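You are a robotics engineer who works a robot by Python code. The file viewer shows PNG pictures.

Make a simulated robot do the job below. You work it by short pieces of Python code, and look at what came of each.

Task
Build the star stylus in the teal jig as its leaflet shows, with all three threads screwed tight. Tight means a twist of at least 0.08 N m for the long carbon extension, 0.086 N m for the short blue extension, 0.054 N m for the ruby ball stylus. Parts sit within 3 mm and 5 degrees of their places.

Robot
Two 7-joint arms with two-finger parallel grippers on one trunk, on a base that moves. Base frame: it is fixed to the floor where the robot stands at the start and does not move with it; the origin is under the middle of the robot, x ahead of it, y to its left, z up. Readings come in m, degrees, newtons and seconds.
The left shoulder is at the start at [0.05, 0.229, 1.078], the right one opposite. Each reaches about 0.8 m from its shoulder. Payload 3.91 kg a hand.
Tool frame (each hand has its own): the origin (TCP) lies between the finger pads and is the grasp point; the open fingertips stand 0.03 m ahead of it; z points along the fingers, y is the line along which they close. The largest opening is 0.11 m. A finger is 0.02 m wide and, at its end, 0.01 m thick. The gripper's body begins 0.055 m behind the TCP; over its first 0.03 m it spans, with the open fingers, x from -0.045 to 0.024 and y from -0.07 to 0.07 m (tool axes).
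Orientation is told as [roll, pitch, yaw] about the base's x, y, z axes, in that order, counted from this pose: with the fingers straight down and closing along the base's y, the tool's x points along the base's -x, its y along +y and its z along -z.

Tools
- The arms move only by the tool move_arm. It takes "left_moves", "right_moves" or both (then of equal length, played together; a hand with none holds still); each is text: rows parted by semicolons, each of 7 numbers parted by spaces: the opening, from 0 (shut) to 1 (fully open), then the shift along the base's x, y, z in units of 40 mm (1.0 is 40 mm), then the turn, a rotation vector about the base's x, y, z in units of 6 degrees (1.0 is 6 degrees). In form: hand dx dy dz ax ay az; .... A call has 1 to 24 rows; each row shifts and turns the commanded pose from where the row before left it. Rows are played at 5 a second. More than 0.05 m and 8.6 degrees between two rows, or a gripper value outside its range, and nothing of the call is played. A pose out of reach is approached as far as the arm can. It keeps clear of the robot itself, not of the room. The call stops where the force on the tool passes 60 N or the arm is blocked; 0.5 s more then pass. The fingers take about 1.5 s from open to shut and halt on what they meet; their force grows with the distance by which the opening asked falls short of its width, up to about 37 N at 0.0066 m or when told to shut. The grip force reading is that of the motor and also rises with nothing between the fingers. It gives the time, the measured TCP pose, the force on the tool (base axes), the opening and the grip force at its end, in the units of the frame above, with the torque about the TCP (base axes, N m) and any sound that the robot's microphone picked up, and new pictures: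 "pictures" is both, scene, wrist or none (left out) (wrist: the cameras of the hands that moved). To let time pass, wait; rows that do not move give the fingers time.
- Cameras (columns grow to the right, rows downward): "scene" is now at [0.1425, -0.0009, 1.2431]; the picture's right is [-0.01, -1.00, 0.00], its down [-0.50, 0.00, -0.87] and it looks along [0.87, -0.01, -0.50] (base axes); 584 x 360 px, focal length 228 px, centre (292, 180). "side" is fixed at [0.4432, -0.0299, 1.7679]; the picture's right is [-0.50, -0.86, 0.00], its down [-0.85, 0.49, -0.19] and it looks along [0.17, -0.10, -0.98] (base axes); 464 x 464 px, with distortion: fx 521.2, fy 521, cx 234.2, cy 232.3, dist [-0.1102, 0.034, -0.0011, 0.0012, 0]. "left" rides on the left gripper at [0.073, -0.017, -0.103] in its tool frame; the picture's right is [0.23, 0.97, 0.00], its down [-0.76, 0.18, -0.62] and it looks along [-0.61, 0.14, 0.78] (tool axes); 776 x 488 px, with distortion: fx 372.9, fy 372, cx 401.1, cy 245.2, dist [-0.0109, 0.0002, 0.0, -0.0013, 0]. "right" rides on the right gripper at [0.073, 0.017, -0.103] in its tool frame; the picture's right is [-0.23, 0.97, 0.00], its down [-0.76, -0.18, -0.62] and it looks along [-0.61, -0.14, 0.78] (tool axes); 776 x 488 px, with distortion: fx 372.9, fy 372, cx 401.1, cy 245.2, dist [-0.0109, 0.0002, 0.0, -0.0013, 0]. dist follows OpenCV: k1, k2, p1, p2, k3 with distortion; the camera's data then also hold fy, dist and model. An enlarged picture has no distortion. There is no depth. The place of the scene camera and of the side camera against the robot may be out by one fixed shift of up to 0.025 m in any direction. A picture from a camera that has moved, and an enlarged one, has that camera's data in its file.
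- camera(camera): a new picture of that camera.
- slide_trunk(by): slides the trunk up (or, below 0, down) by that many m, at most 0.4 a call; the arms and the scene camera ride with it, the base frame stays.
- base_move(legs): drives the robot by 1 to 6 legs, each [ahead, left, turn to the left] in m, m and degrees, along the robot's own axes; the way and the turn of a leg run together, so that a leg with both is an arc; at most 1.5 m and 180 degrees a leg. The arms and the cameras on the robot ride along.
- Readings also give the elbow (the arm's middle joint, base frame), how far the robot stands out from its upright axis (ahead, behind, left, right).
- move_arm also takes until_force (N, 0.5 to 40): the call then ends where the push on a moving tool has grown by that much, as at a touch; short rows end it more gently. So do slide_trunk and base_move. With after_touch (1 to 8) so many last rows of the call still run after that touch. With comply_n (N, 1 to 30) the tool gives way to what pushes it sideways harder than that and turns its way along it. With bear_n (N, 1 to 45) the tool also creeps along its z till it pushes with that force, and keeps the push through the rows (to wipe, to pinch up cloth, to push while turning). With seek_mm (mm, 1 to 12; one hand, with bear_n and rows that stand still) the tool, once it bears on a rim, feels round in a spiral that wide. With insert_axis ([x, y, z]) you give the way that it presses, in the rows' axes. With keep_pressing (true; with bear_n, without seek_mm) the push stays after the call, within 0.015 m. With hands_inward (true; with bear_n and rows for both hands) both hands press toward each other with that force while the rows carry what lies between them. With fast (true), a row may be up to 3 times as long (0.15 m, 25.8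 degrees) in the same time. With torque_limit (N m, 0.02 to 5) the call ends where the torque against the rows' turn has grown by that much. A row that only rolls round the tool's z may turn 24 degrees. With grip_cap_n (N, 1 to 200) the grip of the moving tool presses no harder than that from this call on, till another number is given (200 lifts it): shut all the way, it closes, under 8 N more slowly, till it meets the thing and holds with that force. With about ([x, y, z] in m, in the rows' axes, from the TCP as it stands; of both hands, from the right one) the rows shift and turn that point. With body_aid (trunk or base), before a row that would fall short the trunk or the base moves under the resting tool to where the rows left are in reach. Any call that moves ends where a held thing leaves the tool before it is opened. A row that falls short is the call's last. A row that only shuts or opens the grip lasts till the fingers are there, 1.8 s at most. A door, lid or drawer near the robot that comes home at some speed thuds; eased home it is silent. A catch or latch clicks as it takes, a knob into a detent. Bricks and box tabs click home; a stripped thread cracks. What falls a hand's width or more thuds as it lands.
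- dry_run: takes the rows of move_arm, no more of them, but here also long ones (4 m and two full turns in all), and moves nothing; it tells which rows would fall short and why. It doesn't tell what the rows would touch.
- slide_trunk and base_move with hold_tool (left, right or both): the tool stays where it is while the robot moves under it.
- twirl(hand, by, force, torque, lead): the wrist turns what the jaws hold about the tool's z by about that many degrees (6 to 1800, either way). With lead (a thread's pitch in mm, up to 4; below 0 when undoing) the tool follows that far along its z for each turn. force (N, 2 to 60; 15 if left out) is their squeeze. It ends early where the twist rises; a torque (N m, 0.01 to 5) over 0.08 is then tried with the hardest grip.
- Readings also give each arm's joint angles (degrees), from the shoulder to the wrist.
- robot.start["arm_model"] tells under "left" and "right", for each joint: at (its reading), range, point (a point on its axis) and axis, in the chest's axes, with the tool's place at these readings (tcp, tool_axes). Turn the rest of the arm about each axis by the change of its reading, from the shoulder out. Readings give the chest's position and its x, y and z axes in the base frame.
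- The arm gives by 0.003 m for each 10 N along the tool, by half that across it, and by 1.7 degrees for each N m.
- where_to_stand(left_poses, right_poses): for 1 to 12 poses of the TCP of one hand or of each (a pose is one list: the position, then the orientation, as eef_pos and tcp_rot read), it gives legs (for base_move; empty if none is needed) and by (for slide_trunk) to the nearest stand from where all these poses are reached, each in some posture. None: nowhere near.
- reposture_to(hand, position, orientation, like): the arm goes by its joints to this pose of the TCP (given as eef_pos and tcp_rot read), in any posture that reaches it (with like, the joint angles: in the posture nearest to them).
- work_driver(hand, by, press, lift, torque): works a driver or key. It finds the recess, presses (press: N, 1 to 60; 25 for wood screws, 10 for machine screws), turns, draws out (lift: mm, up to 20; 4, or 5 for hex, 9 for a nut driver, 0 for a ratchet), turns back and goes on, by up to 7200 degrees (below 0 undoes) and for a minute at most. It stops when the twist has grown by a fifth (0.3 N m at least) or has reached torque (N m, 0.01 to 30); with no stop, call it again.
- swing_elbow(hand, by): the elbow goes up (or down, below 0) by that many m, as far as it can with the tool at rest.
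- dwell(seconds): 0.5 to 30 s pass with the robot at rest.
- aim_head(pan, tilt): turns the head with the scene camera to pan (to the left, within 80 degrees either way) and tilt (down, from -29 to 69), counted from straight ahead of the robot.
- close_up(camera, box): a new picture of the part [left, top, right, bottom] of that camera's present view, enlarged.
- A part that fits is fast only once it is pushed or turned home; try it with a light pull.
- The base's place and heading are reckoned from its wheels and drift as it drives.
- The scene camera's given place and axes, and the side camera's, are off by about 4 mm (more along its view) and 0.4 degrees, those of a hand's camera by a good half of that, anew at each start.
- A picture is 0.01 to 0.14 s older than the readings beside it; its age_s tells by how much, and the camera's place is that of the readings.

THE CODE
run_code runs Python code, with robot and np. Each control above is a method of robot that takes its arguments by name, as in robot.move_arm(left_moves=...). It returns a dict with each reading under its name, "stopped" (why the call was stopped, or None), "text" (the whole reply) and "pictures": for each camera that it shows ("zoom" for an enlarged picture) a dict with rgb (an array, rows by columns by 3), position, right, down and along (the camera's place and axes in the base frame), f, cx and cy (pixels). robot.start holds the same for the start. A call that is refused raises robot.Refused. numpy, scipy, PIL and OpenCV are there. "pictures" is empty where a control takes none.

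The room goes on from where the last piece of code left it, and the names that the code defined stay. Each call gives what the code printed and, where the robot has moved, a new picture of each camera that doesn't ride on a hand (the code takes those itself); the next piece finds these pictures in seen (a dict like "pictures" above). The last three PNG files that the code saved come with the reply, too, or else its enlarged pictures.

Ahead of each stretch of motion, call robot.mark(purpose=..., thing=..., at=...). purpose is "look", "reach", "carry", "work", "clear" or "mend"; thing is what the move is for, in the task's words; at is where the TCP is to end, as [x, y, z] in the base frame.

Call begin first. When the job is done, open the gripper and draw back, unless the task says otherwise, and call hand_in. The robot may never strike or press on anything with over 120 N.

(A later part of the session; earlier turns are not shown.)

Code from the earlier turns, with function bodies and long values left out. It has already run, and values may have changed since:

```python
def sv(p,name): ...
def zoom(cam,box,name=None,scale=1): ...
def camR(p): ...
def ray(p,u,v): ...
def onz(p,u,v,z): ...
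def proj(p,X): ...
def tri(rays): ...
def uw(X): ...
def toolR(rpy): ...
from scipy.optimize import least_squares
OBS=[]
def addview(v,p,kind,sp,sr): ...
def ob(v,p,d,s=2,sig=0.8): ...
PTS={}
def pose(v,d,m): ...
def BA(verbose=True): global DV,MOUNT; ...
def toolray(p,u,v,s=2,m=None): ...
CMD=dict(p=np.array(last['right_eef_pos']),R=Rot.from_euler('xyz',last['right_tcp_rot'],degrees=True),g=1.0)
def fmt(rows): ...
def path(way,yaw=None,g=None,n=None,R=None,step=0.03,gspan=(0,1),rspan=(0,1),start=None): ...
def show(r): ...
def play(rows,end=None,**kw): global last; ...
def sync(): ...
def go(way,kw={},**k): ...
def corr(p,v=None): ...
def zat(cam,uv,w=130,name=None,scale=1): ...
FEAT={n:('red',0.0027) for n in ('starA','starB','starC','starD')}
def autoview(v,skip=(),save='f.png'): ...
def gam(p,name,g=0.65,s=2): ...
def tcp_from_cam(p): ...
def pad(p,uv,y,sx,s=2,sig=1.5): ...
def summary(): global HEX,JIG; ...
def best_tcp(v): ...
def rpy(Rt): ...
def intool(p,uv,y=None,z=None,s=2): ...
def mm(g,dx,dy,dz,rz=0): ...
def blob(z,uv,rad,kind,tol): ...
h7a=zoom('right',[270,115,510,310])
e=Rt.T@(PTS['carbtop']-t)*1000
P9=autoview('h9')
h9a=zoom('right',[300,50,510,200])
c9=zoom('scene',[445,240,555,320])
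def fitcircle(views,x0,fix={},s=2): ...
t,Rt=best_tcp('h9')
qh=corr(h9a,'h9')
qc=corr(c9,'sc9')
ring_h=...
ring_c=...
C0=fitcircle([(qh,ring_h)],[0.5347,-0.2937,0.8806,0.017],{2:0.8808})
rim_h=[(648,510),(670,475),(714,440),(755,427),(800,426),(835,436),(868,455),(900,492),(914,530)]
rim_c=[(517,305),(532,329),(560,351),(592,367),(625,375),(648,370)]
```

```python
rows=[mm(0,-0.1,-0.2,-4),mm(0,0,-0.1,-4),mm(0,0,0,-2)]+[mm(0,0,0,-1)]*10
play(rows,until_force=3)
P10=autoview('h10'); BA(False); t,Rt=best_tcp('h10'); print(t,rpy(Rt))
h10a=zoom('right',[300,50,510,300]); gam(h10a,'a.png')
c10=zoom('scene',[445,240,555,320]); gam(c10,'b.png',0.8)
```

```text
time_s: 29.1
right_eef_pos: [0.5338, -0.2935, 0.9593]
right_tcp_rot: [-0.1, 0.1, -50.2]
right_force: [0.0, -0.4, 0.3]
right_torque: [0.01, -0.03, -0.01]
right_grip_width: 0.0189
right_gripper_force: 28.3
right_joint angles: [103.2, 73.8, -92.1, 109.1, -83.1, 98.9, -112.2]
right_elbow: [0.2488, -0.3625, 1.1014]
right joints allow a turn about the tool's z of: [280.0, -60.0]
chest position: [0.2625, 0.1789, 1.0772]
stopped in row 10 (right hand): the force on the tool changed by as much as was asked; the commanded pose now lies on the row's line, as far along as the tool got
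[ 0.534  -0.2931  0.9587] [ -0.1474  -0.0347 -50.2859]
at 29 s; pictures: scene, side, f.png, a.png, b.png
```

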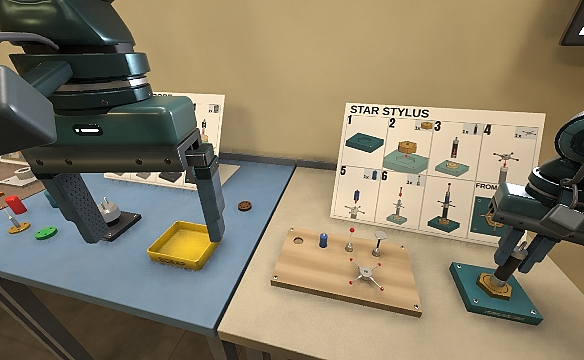

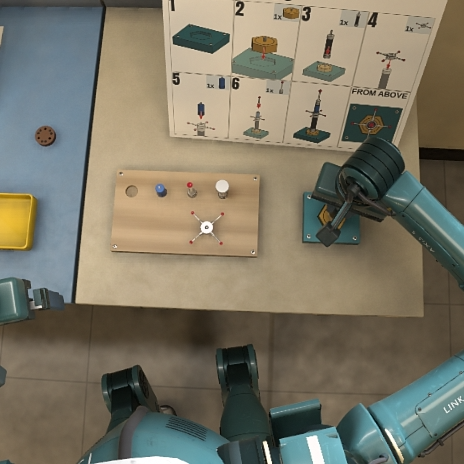

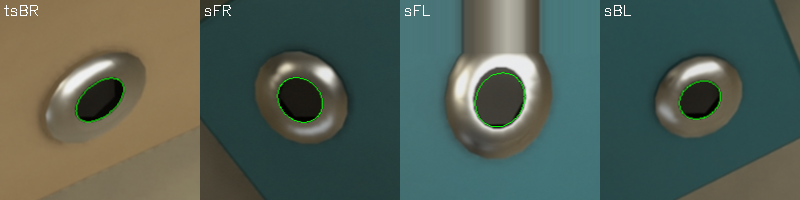

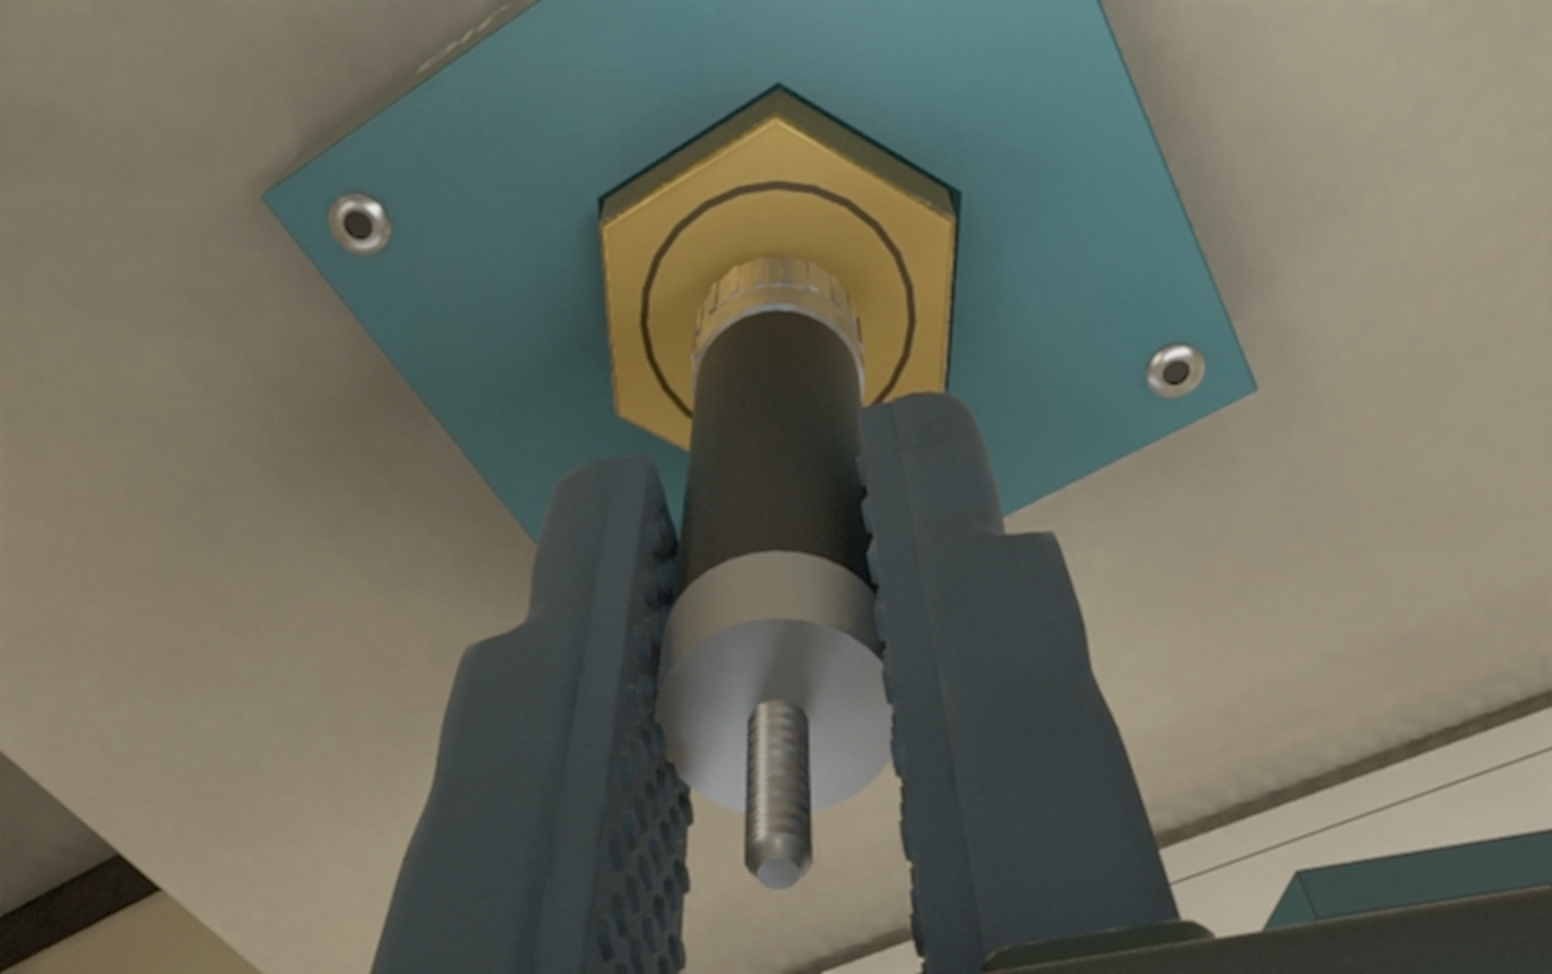

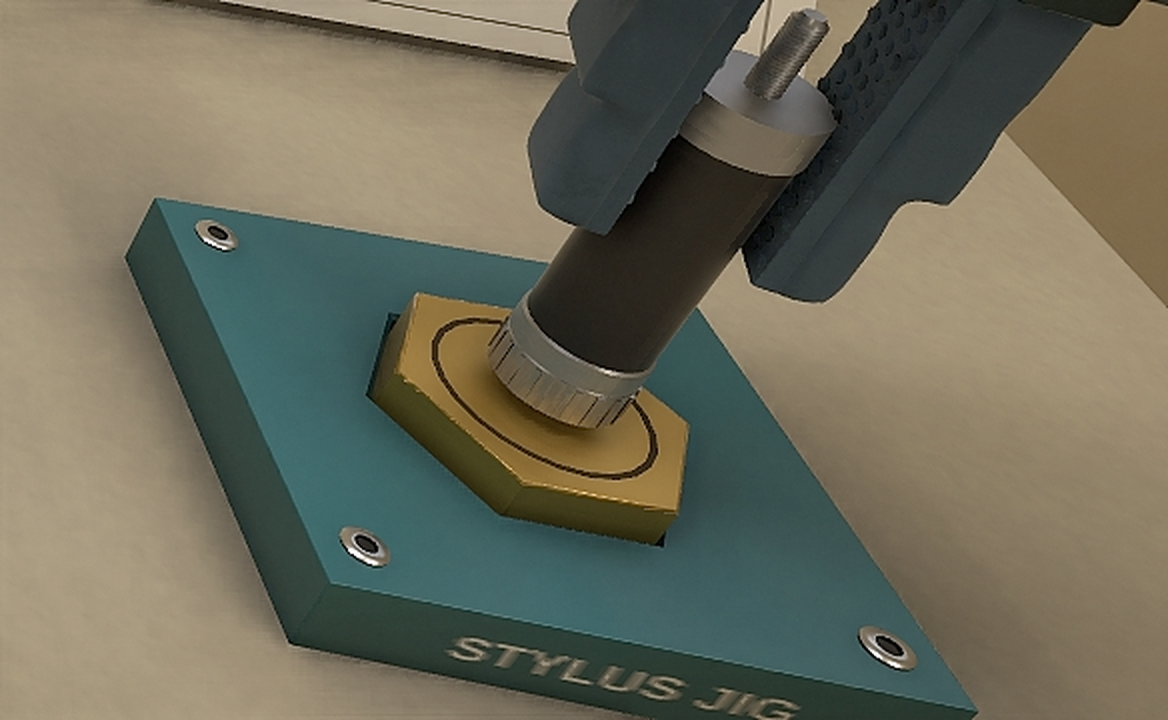

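```python
OBS[:]=[o for o in OBS if not(o[0]=='h10' and o[1]=='sFL')]
robot.mark(purpose='work',thing='long carbon extension',at=[0.534,-0.2931,0.9555])
last=robot.twirl(hand='right',by=540,force=15,torque=0.13,lead=1.0); show(last)
h11a=zoom('right',[300,50,510,300]); gam(h11a,'a.png',s=1)
c11=zoom('scene',[445,240,555,320]); gam(c11,'b.png',0.8)
```

```text
time_s: 47.8
right_eef_pos: [0.5331, -0.2926, 0.9578]
right_tcp_rot: [-0.3, -0.2, 129.9]
right_force: [0.4, -0.2, -0.1]
right_mean force: [0.22, 0.06, 0.21]
right_torque: [0.02, 0.02, 0.03]
right_grip_width: 0.0304
right_gripper_force: 0.1
right_joint angles: [73.0, 71.3, -56.3, 109.0, -89.1, 108.1, 68.3]
right_elbow: [0.2591, -0.3644, 1.0545]
chest position: [0.2625, 0.1789, 1.0765]
fingers rolled: 540.0
strokes: 4
at 48 s; pictures: scene, side, a.png, b.png
```

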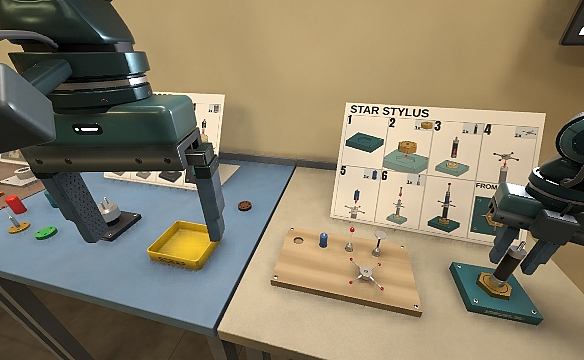

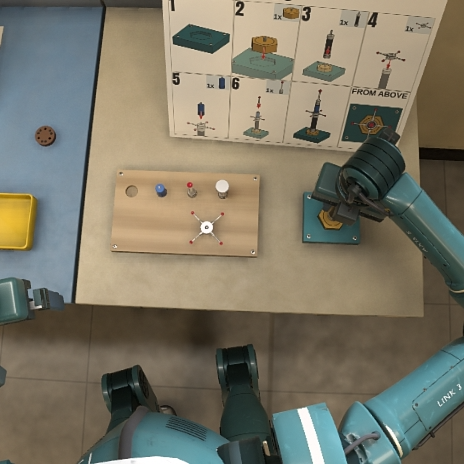

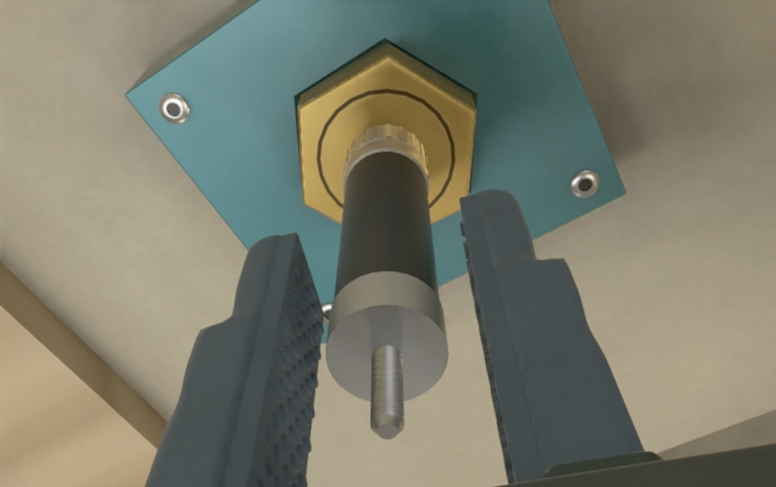

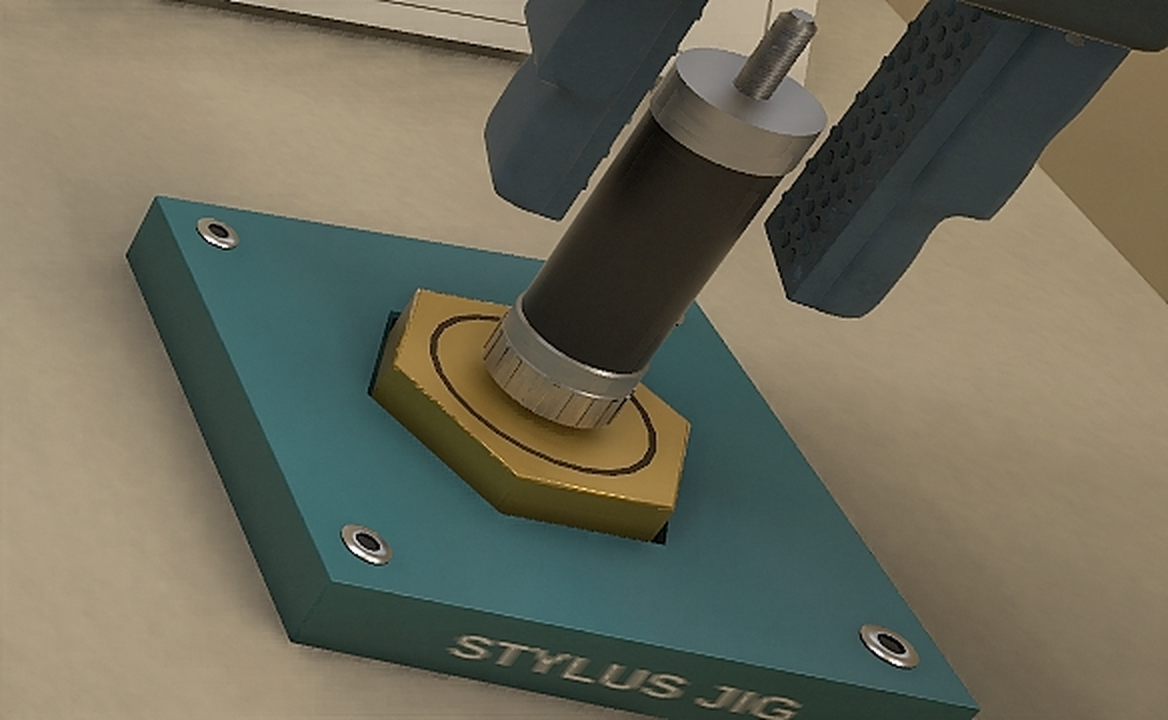

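```python
P11=autoview('h11'); BA(); t,Rt=best_tcp('h11'); print(t,rpy(Rt))
last=robot.twirl(hand='right',by=1260,force=15,torque=0.13,lead=1.0); show(last)
h12a=zoom('right',[300,50,510,300]); gam(h12a,'a.png')
c12=zoom('scene',[445,240,555,320]); gam(c12,'b.png',0.8)
```

```text
rms 0.6100690049248754 bad []
mount tool mm [-3.913  -2.9066  4.4463] deg [ 0.1133  0.1255 -0.1567] sd [0.1561 0.6391 0.7976] pad [0.0096 0.0295] pt sd [0.5729 0.4931 1.0484]
side [ -0.2173 -11.5587   0.3163] [ 0.0215 -0.1102  0.2536]
sc0 [ 5.1842 -7.9098 -5.5408] [ 0.1448  0.0363 -0.2749]
sc1 [ 9.5241 -8.6149 -4.1107] [ 0.2336  0.1263 -0.197 ]
h0 [-4.1496 -0.1555 -0.8485] [-0.0088  0.0477 -0.1637]
h1 [-0.6309  0.6056  0.0947] [ 0.025   0.0029 -0.1007]
h6 [ 0.8112  1.0688 -0.0551] [0.037  0.0047 0.0245]
h7 [ 0.0498 -1.1454  0.1936] [-0.0385 -0.0104  0.0378]
h9 [ 0.6206 -0.497   0.5363] [-0.0447 -0.0494  0.0625]
sc9 [ 8.6425 -7.8573 -5.0701] [ 0.1114  0.0438 -0.1418]
h10 [-0.4153 -0.7524  0.3305] [-0.0492  0.0216 -0.0105]
h11 [-0.2315  0.086  -0.1098] [ 0.006   0.041  -0.0539]
[ 0.5343 -0.2927  0.958 ] [ -0.3475  -0.3853 129.9077]
time_s: 90.5
right_eef_pos: [0.5349, -0.2917, 0.9546]
right_tcp_rot: [-1.0, -0.3, -173.5]
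right_force: [0.2, -0.3, 0.0]
right_mean force: [-0.14, 0.11, 0.06]
right_torque: [0.0, -0.03, 0.0]
right_grip_width: 0.0313
right_gripper_force: 0.1
right_joint angles: [60.6, 67.2, -40.7, 108.3, -93.0, 114.1, 11.3]
right_elbow: [0.2683, -0.3604, 1.0248]
chest position: [0.2625, 0.1789, 1.0765]
fingers rolled: 898.0
strokes: 7
stopped: the twist at the wrist rose to the torque asked for
at 91 s; pictures: scene, side, f.png, a.png, b.png
```

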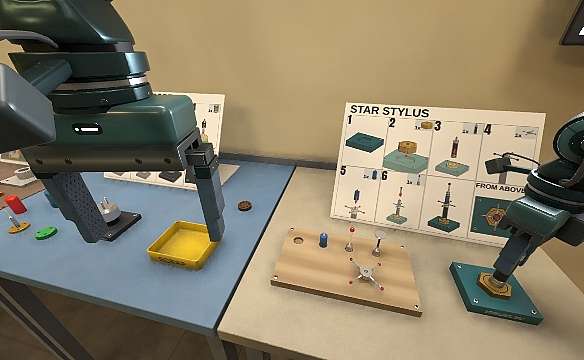

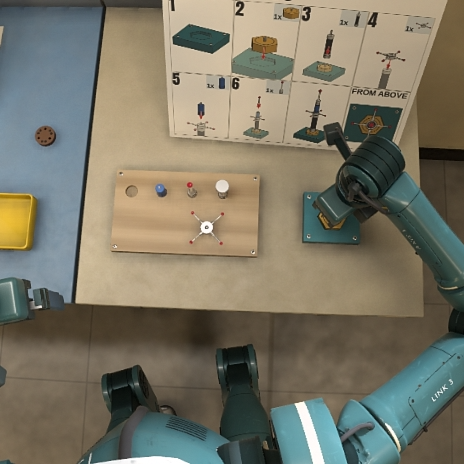

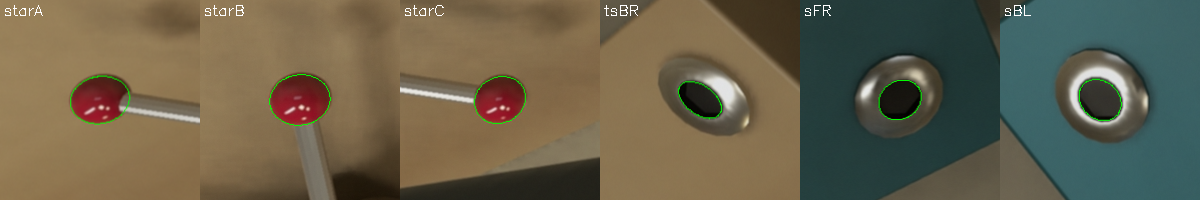

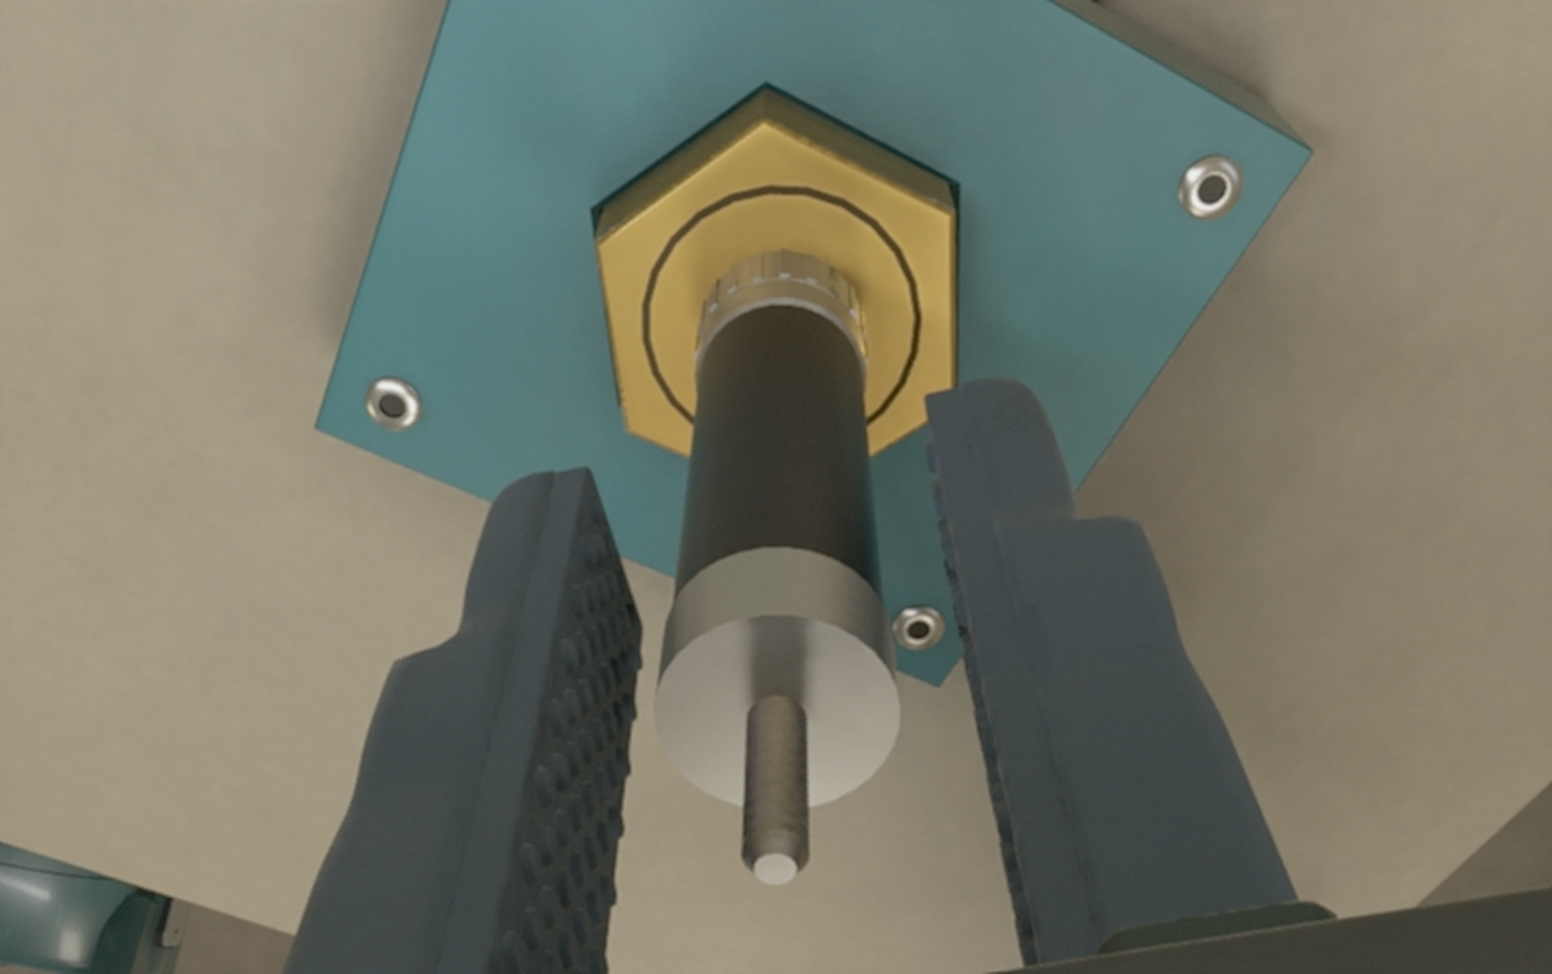

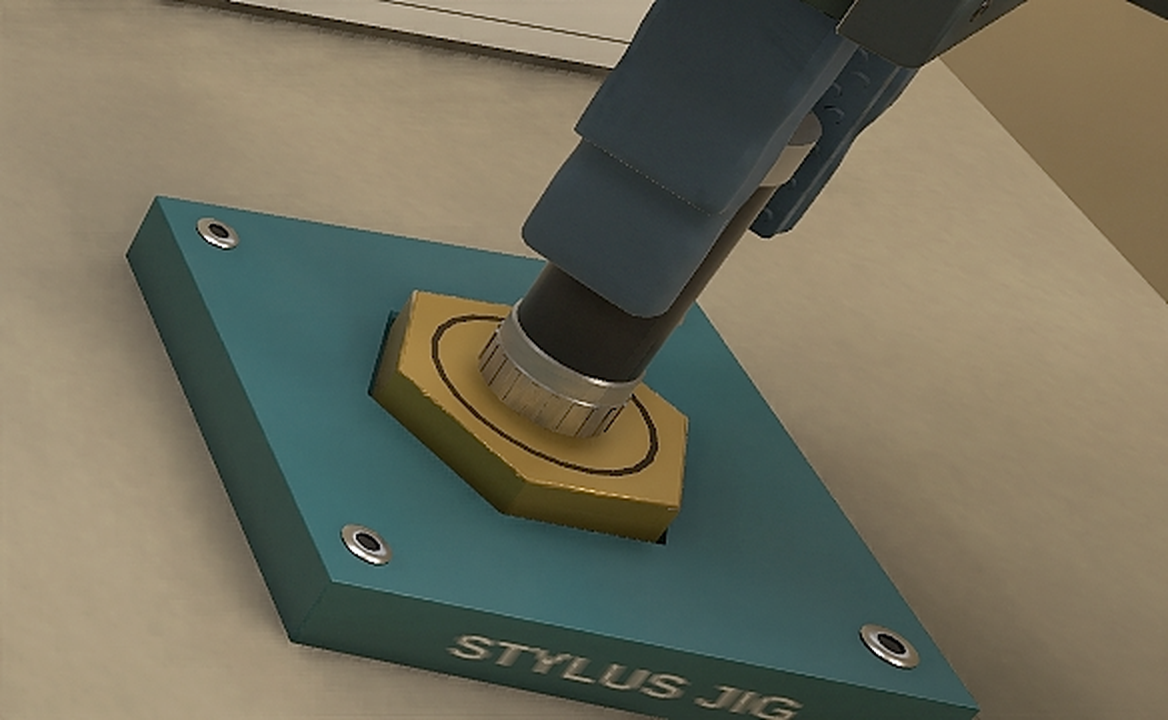

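```python
P12=autoview('h12')
addview('sc12',c12,'fix',0.015,0.4)
ob('sc12',c12,{'sBL':(218,231),'sFL':(366,542),'sFR':(890,644),'BL':(158,196),'FL':(331,580),'FR':(978,709),'tFL':(292,640),'hL':(367,393),'hBL':(390,311),'hFR':(665,545)})
BA(False); t,Rt=best_tcp('h12'); print(t,rpy(Rt)); summary()
qh=corr(h12a,'h12'); qc=corr(c12,'sc12')
ring_h=[(692,421),(663,380),(646,318),(655,264),(684,222),(725,197),(775,189),(830,196),(880,229),(908,272),(917,322),(905,378),(870,422)]
ring_c=[(435,350),(447,326),(485,316),(450,392),(490,431),(550,463),(604,473),(640,463),(655,438),(642,404)]
print('ring',fitcircle([(qh,ring_h),(qc,ring_c)],[0.5347,-0.2937,0.8806,0.017]))
rim_h=[(703,301),(718,276),(750,254),(785,250),(818,257),(845,277),(860,302)]
rim_c=[(480,366),(492,390),(520,413),(550,430),(580,438),(605,433)]
print('rim',fitcircle([(qh,rim_h),(qc,rim_c)],[0.5347,-0.2937,0.88,0.01]))
top_h=[(655,712),(668,668),(715,628),(778,615),(840,628),(886,668),(900,715),(884,760),(840,795),(715,794),(672,760)]
print('top',fitcircle([(qh,top_h)],[0.5347,-0.2937,0.96,0.01],{2:0.9598}), onz(qh,775.5/2,868.5/2,0.977))
for a,b in (('starA','starC'),('starB','starD')):
    d=PTS[a]-PTS[b]; print(np.degrees(np.arctan2(d[1],d[0])),np.linalg.norm(d),(PTS[a]+PTS[b])/2)
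c12b=zoom('scene',[320,240,420,300]); gam(c12b,'b.png',0.8)
```

```text
[ 0.5351 -0.2935  0.9556] [  -1.0991   -0.4493 -173.565 ]
HEX [ 0.6962 -0.0018  0.8822] JIG [ 0.5349 -0.293   0.8701] [ 0.535  -0.2931  0.8713]
hexstud [ 0.6965 -0.0018  0.8899]
carbtop [ 0.7562 -0.007   0.9392]
carbstud [ 0.7563 -0.0072  0.9567]
bluetop [ 0.7269 -0.0535  0.8931]
bluestud [ 0.7271 -0.0537  0.8996]
ruby [ 0.6974 -0.0999  0.9204]
starhub [ 0.6267 -0.0909  0.884 ]
tsFL [0.6818 0.0657 0.8674]
pBL [ 0.5595 -0.2937  0.8641]
ring (array([ 0.5349, -0.2933,  0.8789,  0.0172]), np.float64(0.388))
rim (array([ 0.5348, -0.2933,  0.8804,  0.0105]), np.float64(0.13))
top (array([ 0.5356, -0.2934,  0.9598,  0.0099]), np.float64(0.036)) [ 0.5349 -0.2933  0.977 ]
12.787250871809654 0.07400104605638684 [ 0.6267 -0.0908  0.8794]
-77.13731249060885 0.0740783490673156 [ 0.6267 -0.0908  0.8795]
at 91 s; pictures: f.png, b.png
```

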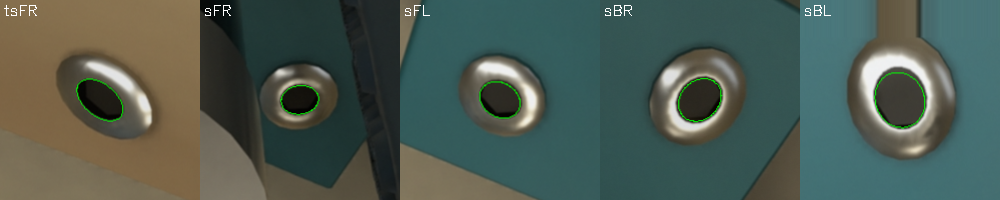

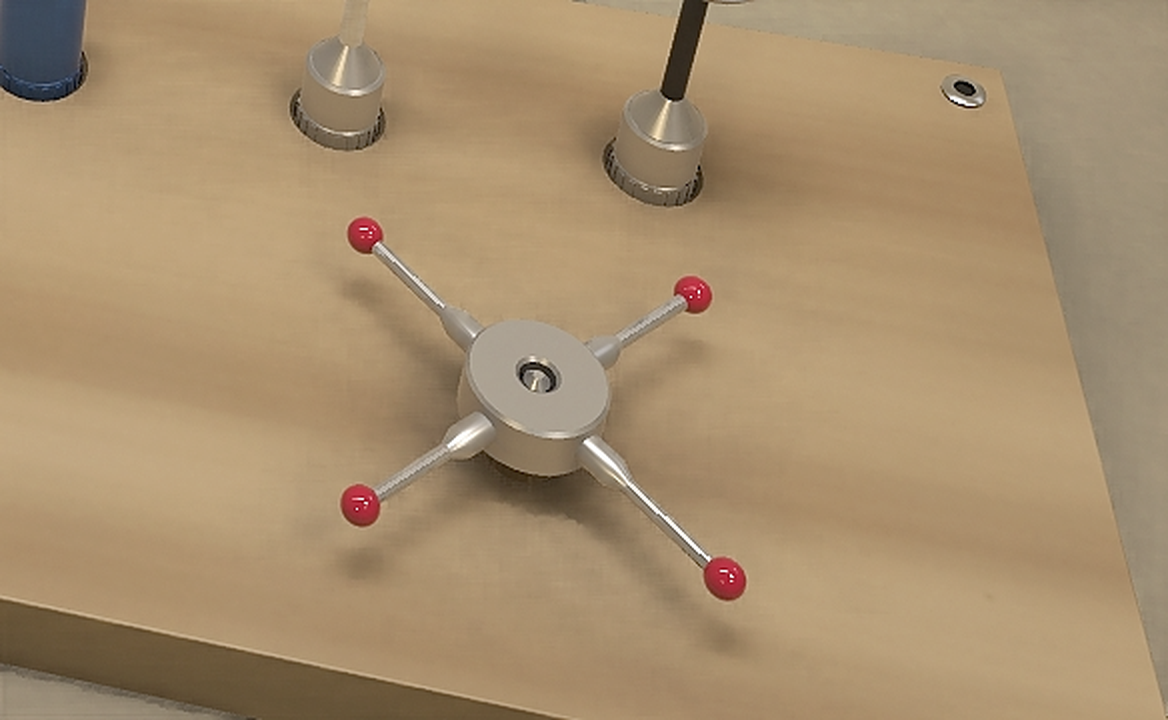

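```python
OBS[:]=[o for o in OBS if not(o[0]=='h12' and o[1]=='sBL')]
robot.mark(purpose='clear',thing='long carbon extension',at=[0.535,-0.2933,1.025])
last=robot.slide_trunk(by=0.07); show(last)
sync(); CMD['g']=0.285
Pq=robot.camera(camera='right')['pictures']['right']; t,Rt=tcp_from_cam(Pq); print(t,rpy(Rt))
CMD['p']=(CMD['p']+t)/2
if not last['stopped'] and t[2]>1.015:
    robot.mark(purpose='reach',thing='star',at=[0.6267,-0.0908,0.904])
    go([[0.555,-0.25,1.026],[0.62,-0.105,0.99],[0.6267,-0.0908,0.955],[0.6267,-0.0908,0.922]],yaw=-122.2,g=0.36,step=0.035)
    P13=autoview('h13'); BA(False); t,Rt=best_tcp('h13'); print(t,rpy(Rt))
    STAR=np.mean([PTS[n] for n in ('starA','starB','starC','starD')],0); print(STAR,(STAR-t)*1000)
    sv(P13,'a.png')
```

```text
time_s: 91.9
right_eef_pos: [0.5362, -0.2934, 1.0246]
right_tcp_rot: [-1.0, -0.3, -173.5]
right_force: [0.5, 0.5, 0.0]
right_torque: [-0.02, 0.01, -0.01]
right_grip_width: 0.0313
right_gripper_force: 0.0
right_joint angles: [61.0, 67.3, -41.1, 108.3, -92.8, 114.1, 11.3]
right_elbow: [0.2677, -0.3616, 1.0943]
chest position: [0.2633, 0.179, 1.1453]
[ 0.5366 -0.2933  1.0253] [  -1.1206   -0.4639 -173.5365]
time_s: 95.0
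right_eef_pos: [0.6257, -0.0904, 0.9219]
right_tcp_rot: [-0.1, -0.2, -122.3]
right_force: [0.0, -0.5, -0.9]
right_torque: [-0.01, 0.03, 0.01]
right_grip_width: 0.0402
right_gripper_force: 0.1
right_joint angles: [74.8, 39.2, -77.7, 108.1, -100.3, 96.2, -8.8]
right_elbow: [0.4173, -0.3026, 1.0845]
right joints allow a turn about the tool's z of: [180.0, -160.0]
chest position: [0.2613, 0.1788, 1.1465]
cmd [ 0.6267 -0.0908  0.922 ] [   0.     0.  -122.2]
[ 0.6253 -0.0908  0.922 ] [  -0.1285   -0.2063 -122.3247]
[ 0.6266 -0.0911  0.8795] [  1.3553  -0.3252 -42.5661]
at 95 s; pictures: scene, side, f.png, a.png
```

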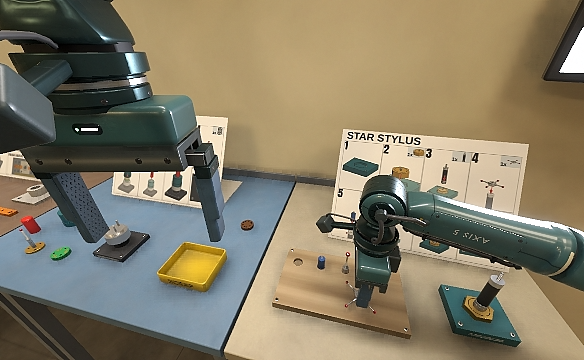

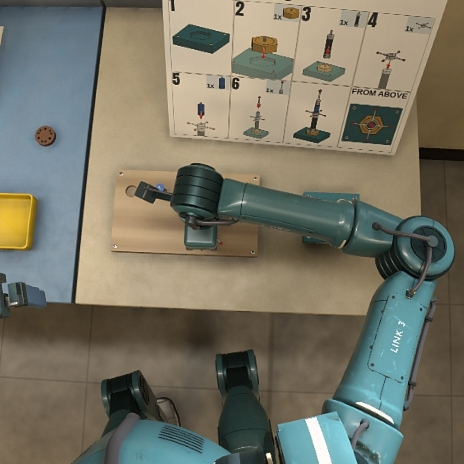

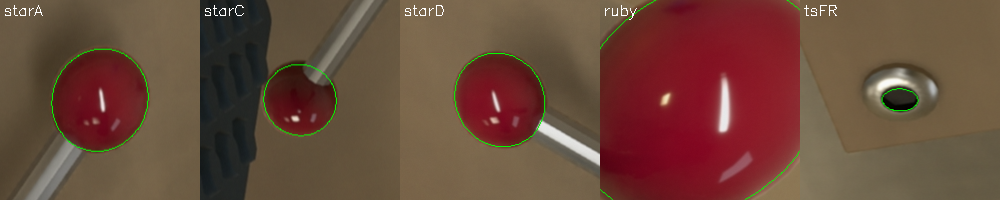

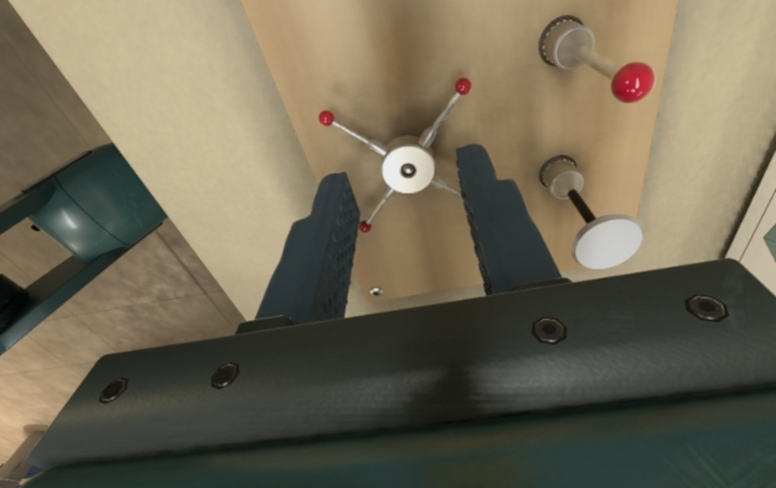

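```python
play([mm(0.36,0.6,-0.15,-5),mm(0.35,0.5,-0.15,-8),mm(0.32,0.1,0,-5)],dict(g=0.32,p=CMD['p']+[0,0,-0.018]))
P14=autoview('h14'); BA(False); t,Rt=best_tcp('h14'); print(t,rpy(Rt))
STAR=np.mean([PTS[n] for n in ('starA','starB','starC','starD')],0); e=(STAR-t)*1000; print(STAR,e)
if np.hypot(e[0],e[1])<0.9:
    play([[0,0,0,0,0,0,0]],dict(g=0),grip_cap_n=13)
h15a=zoom('right',[290,80,520,260]); gam(h15a,'a.png')
```

```text
time_s: 96.1
right_eef_pos: [0.6264, -0.0913, 0.9033]
right_tcp_rot: [-0.1, -0.2, -122.3]
right_force: [0.3, -0.5, 0.0]
right_torque: [0.02, 0.03, 0.05]
right_grip_width: 0.035
right_gripper_force: 0.1
right_joint angles: [73.0, 39.2, -78.8, 107.5, -102.4, 94.4, -9.3]
right_elbow: [0.4162, -0.3017, 1.0787]
right joints allow a turn about the tool's z of: [190.0, -160.0]
chest position: [0.2613, 0.1788, 1.1465]
cmd [ 0.6267 -0.0908  0.904 ] [   0.     0.  -122.2]
[ 0.6257 -0.0912  0.9037] [  -0.1595   -0.3289 -122.3422]
[ 0.6267 -0.0911  0.8794] [  0.9473   0.0938 -24.2264]
at 96 s; pictures: scene, side, f.png, a.png
```

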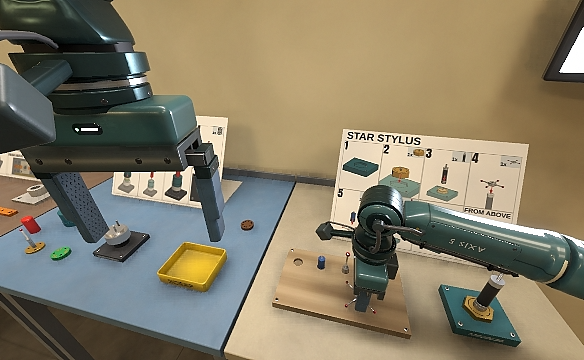

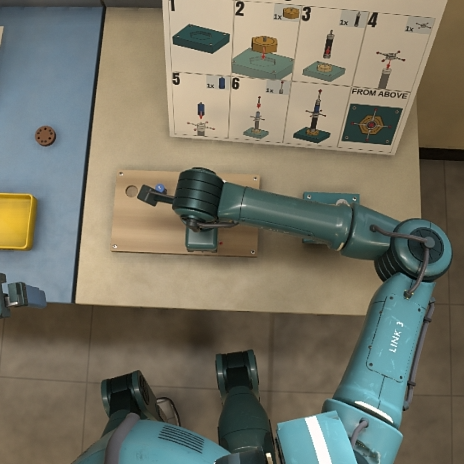

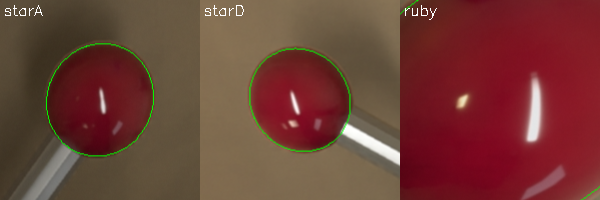

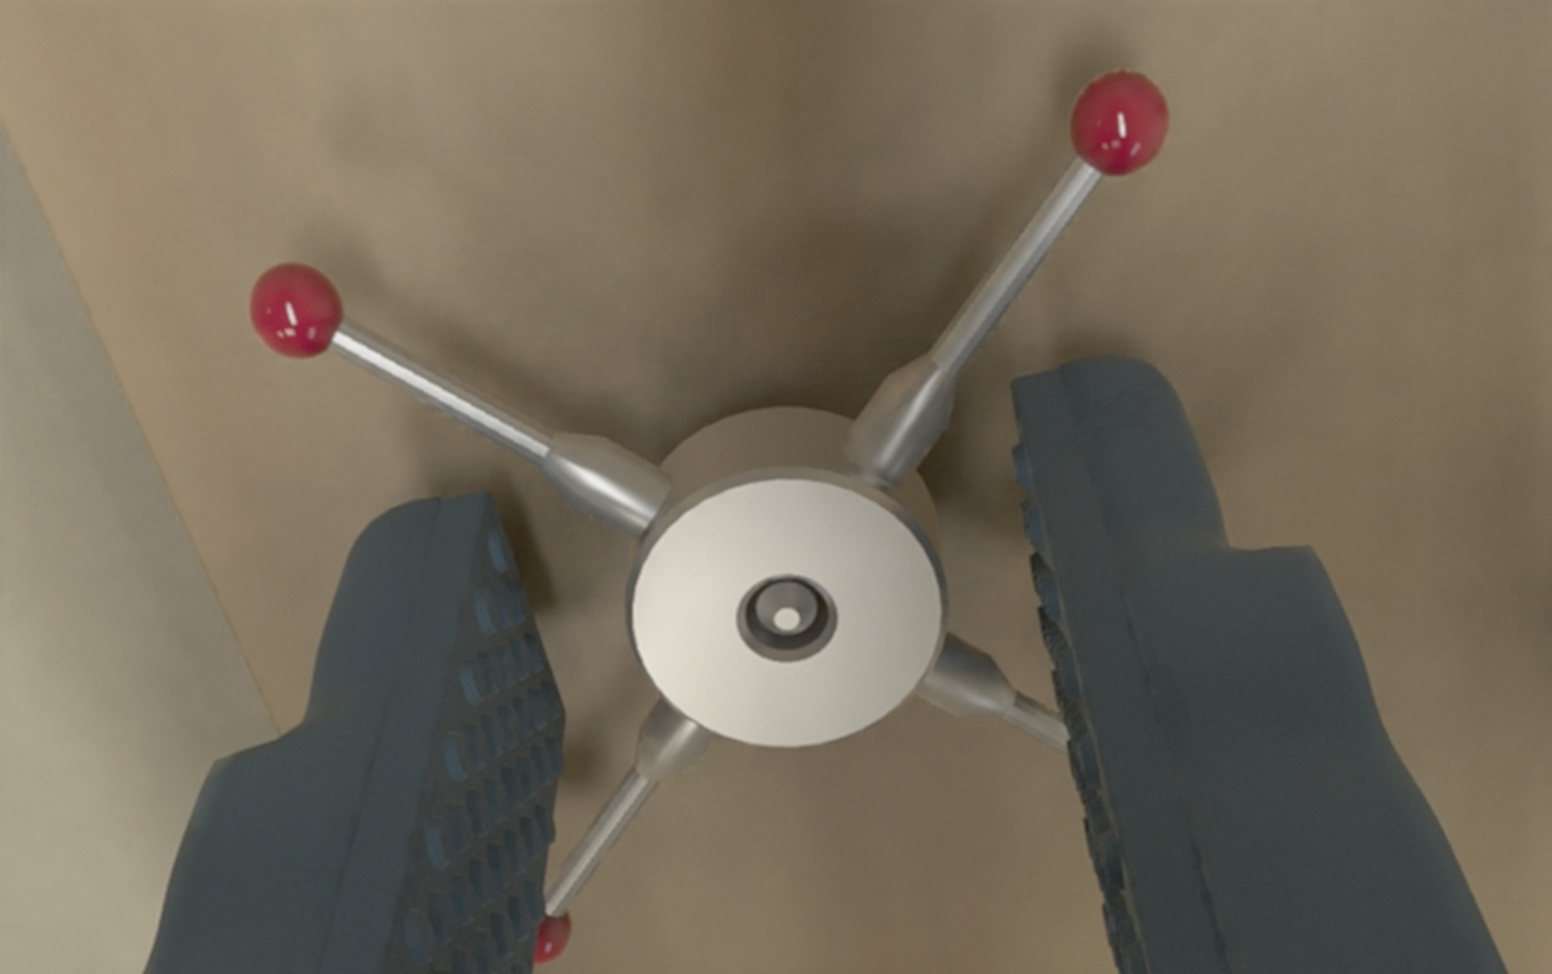

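```python
play([mm(0.29,0.8,0.1,0),mm(0,0,0,0)],dict(g=0),grip_cap_n=13)
h15a=zoom('right',[290,80,520,260]); gam(h15a,'a.png')
```

```text
time_s: 97.6
right_eef_pos: [0.6277, -0.0904, 0.9046]
right_tcp_rot: [-0.1, -0.3, -122.2]
right_force: [-0.6, 0.2, 0.3]
right_torque: [-0.01, 0.0, -0.02]
right_grip_width: 0.0259
right_gripper_force: 11.3
right_joint angles: [73.1, 39.1, -78.8, 107.3, -102.3, 94.4, -9.5]
right_elbow: [0.4162, -0.3017, 1.0787]
right joints allow a turn about the tool's z of: [190.0, -160.0]
chest position: [0.2613, 0.1787, 1.1465]
cmd [ 0.6267 -0.0908  0.904 ] [   0.     0.  -122.2]
at 98 s; pictures: scene, side, a.png
```

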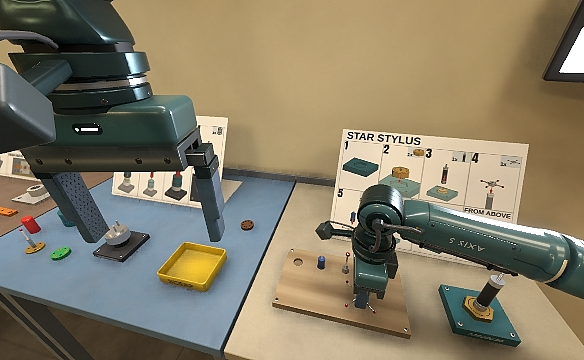

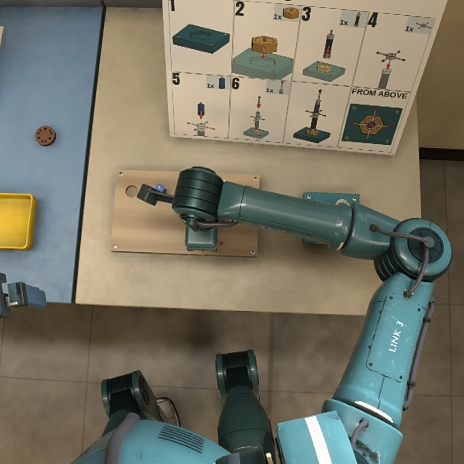

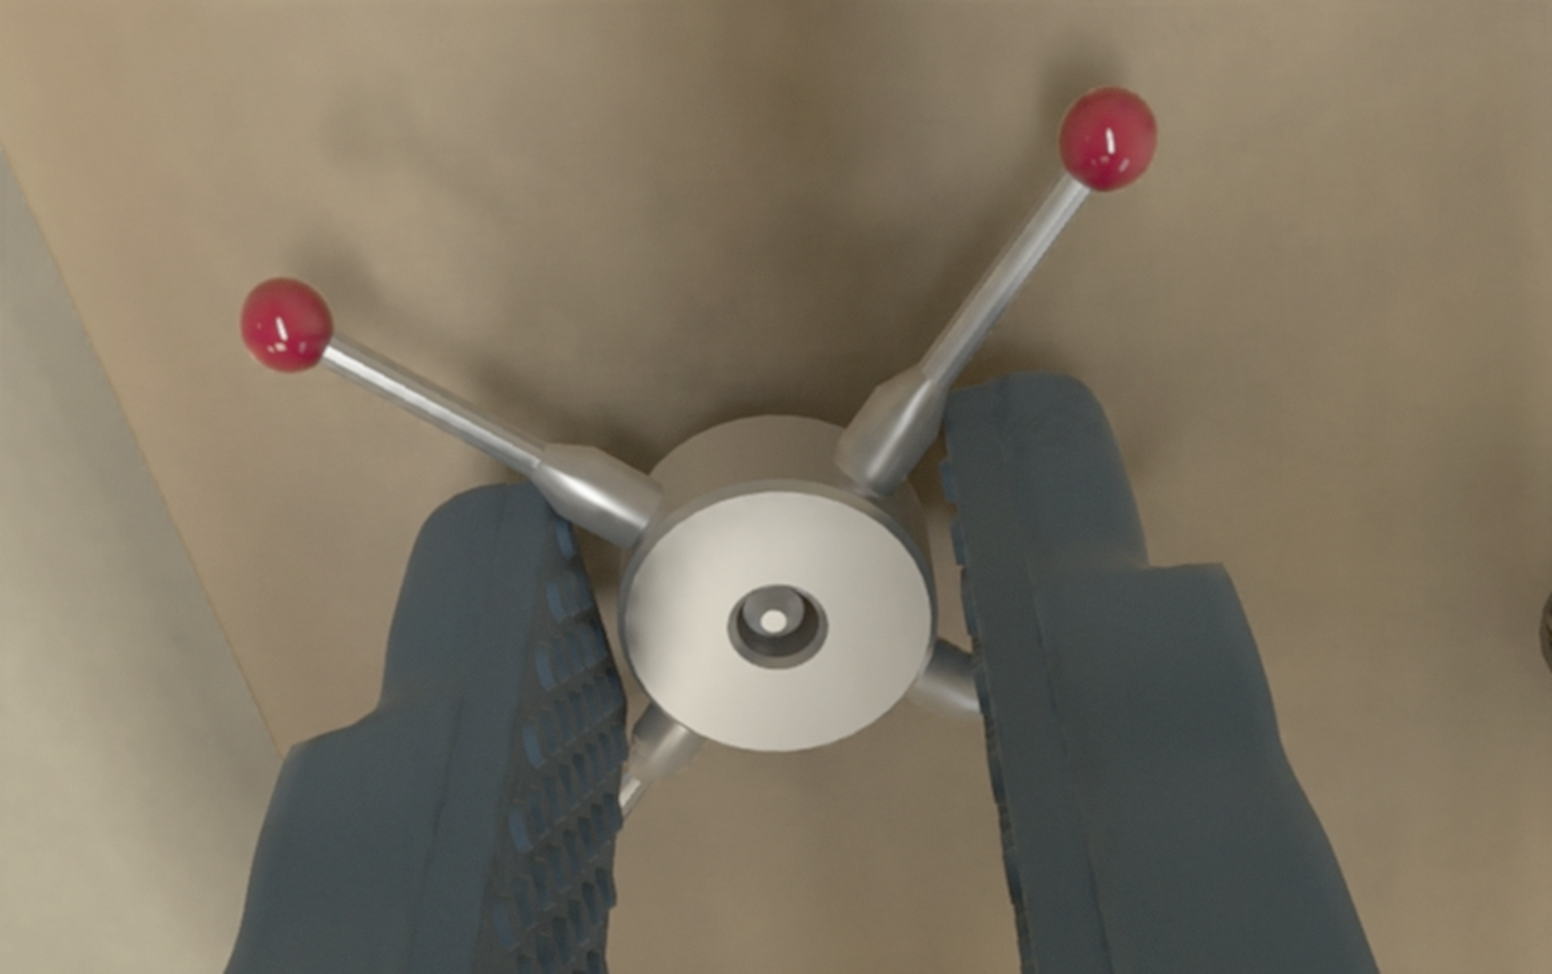

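```python
for n in ('starA','starB','starC','starD'): FEAT.pop(n,None)
robot.mark(purpose='carry',thing='star',at=[0.535,-0.2933,0.99])
go([[0.6267,-0.0908,0.96],[0.59,-0.15,1.015],[0.54,-0.283,1.028],[0.535,-0.2933,1.022],[0.535,-0.2933,1.013]],yaw=-76.6,rspan=(0.2,0.9),step=0.025)
P16=autoview('h16'); BA(False); t,Rt=best_tcp('h16'); print(t,rpy(Rt))
h16a=zoom('right',[290,80,520,260]); gam(h16a,'a.png')
c16=zoom('scene',[440,240,550,345]); gam(c16,'b.png',0.8,3)
```

```text
time_s: 101.7
right_eef_pos: [0.5357, -0.292, 1.0142]
right_tcp_rot: [-0.2, 0.1, -76.6]
right_force: [-0.4, -0.4, -0.6]
right_torque: [-0.01, 0.02, 0.0]
right_grip_width: 0.0259
right_gripper_force: 10.7
right_joint angles: [78.5, 72.7, -65.8, 109.5, -88.8, 103.7, -85.2]
right_elbow: [0.253, -0.3647, 1.1344]
right joints allow a turn about the tool's z of: [250.0, -80.0]
chest position: [0.2613, 0.1788, 1.1465]
cmd [ 0.535  -0.2933  1.013 ] [  0.    0.  -76.6]
[ 0.5355 -0.2931  1.0137] [ -0.177   -0.0664 -76.5635]
at 102 s; pictures: scene, side, f.png, a.png, b.png
```

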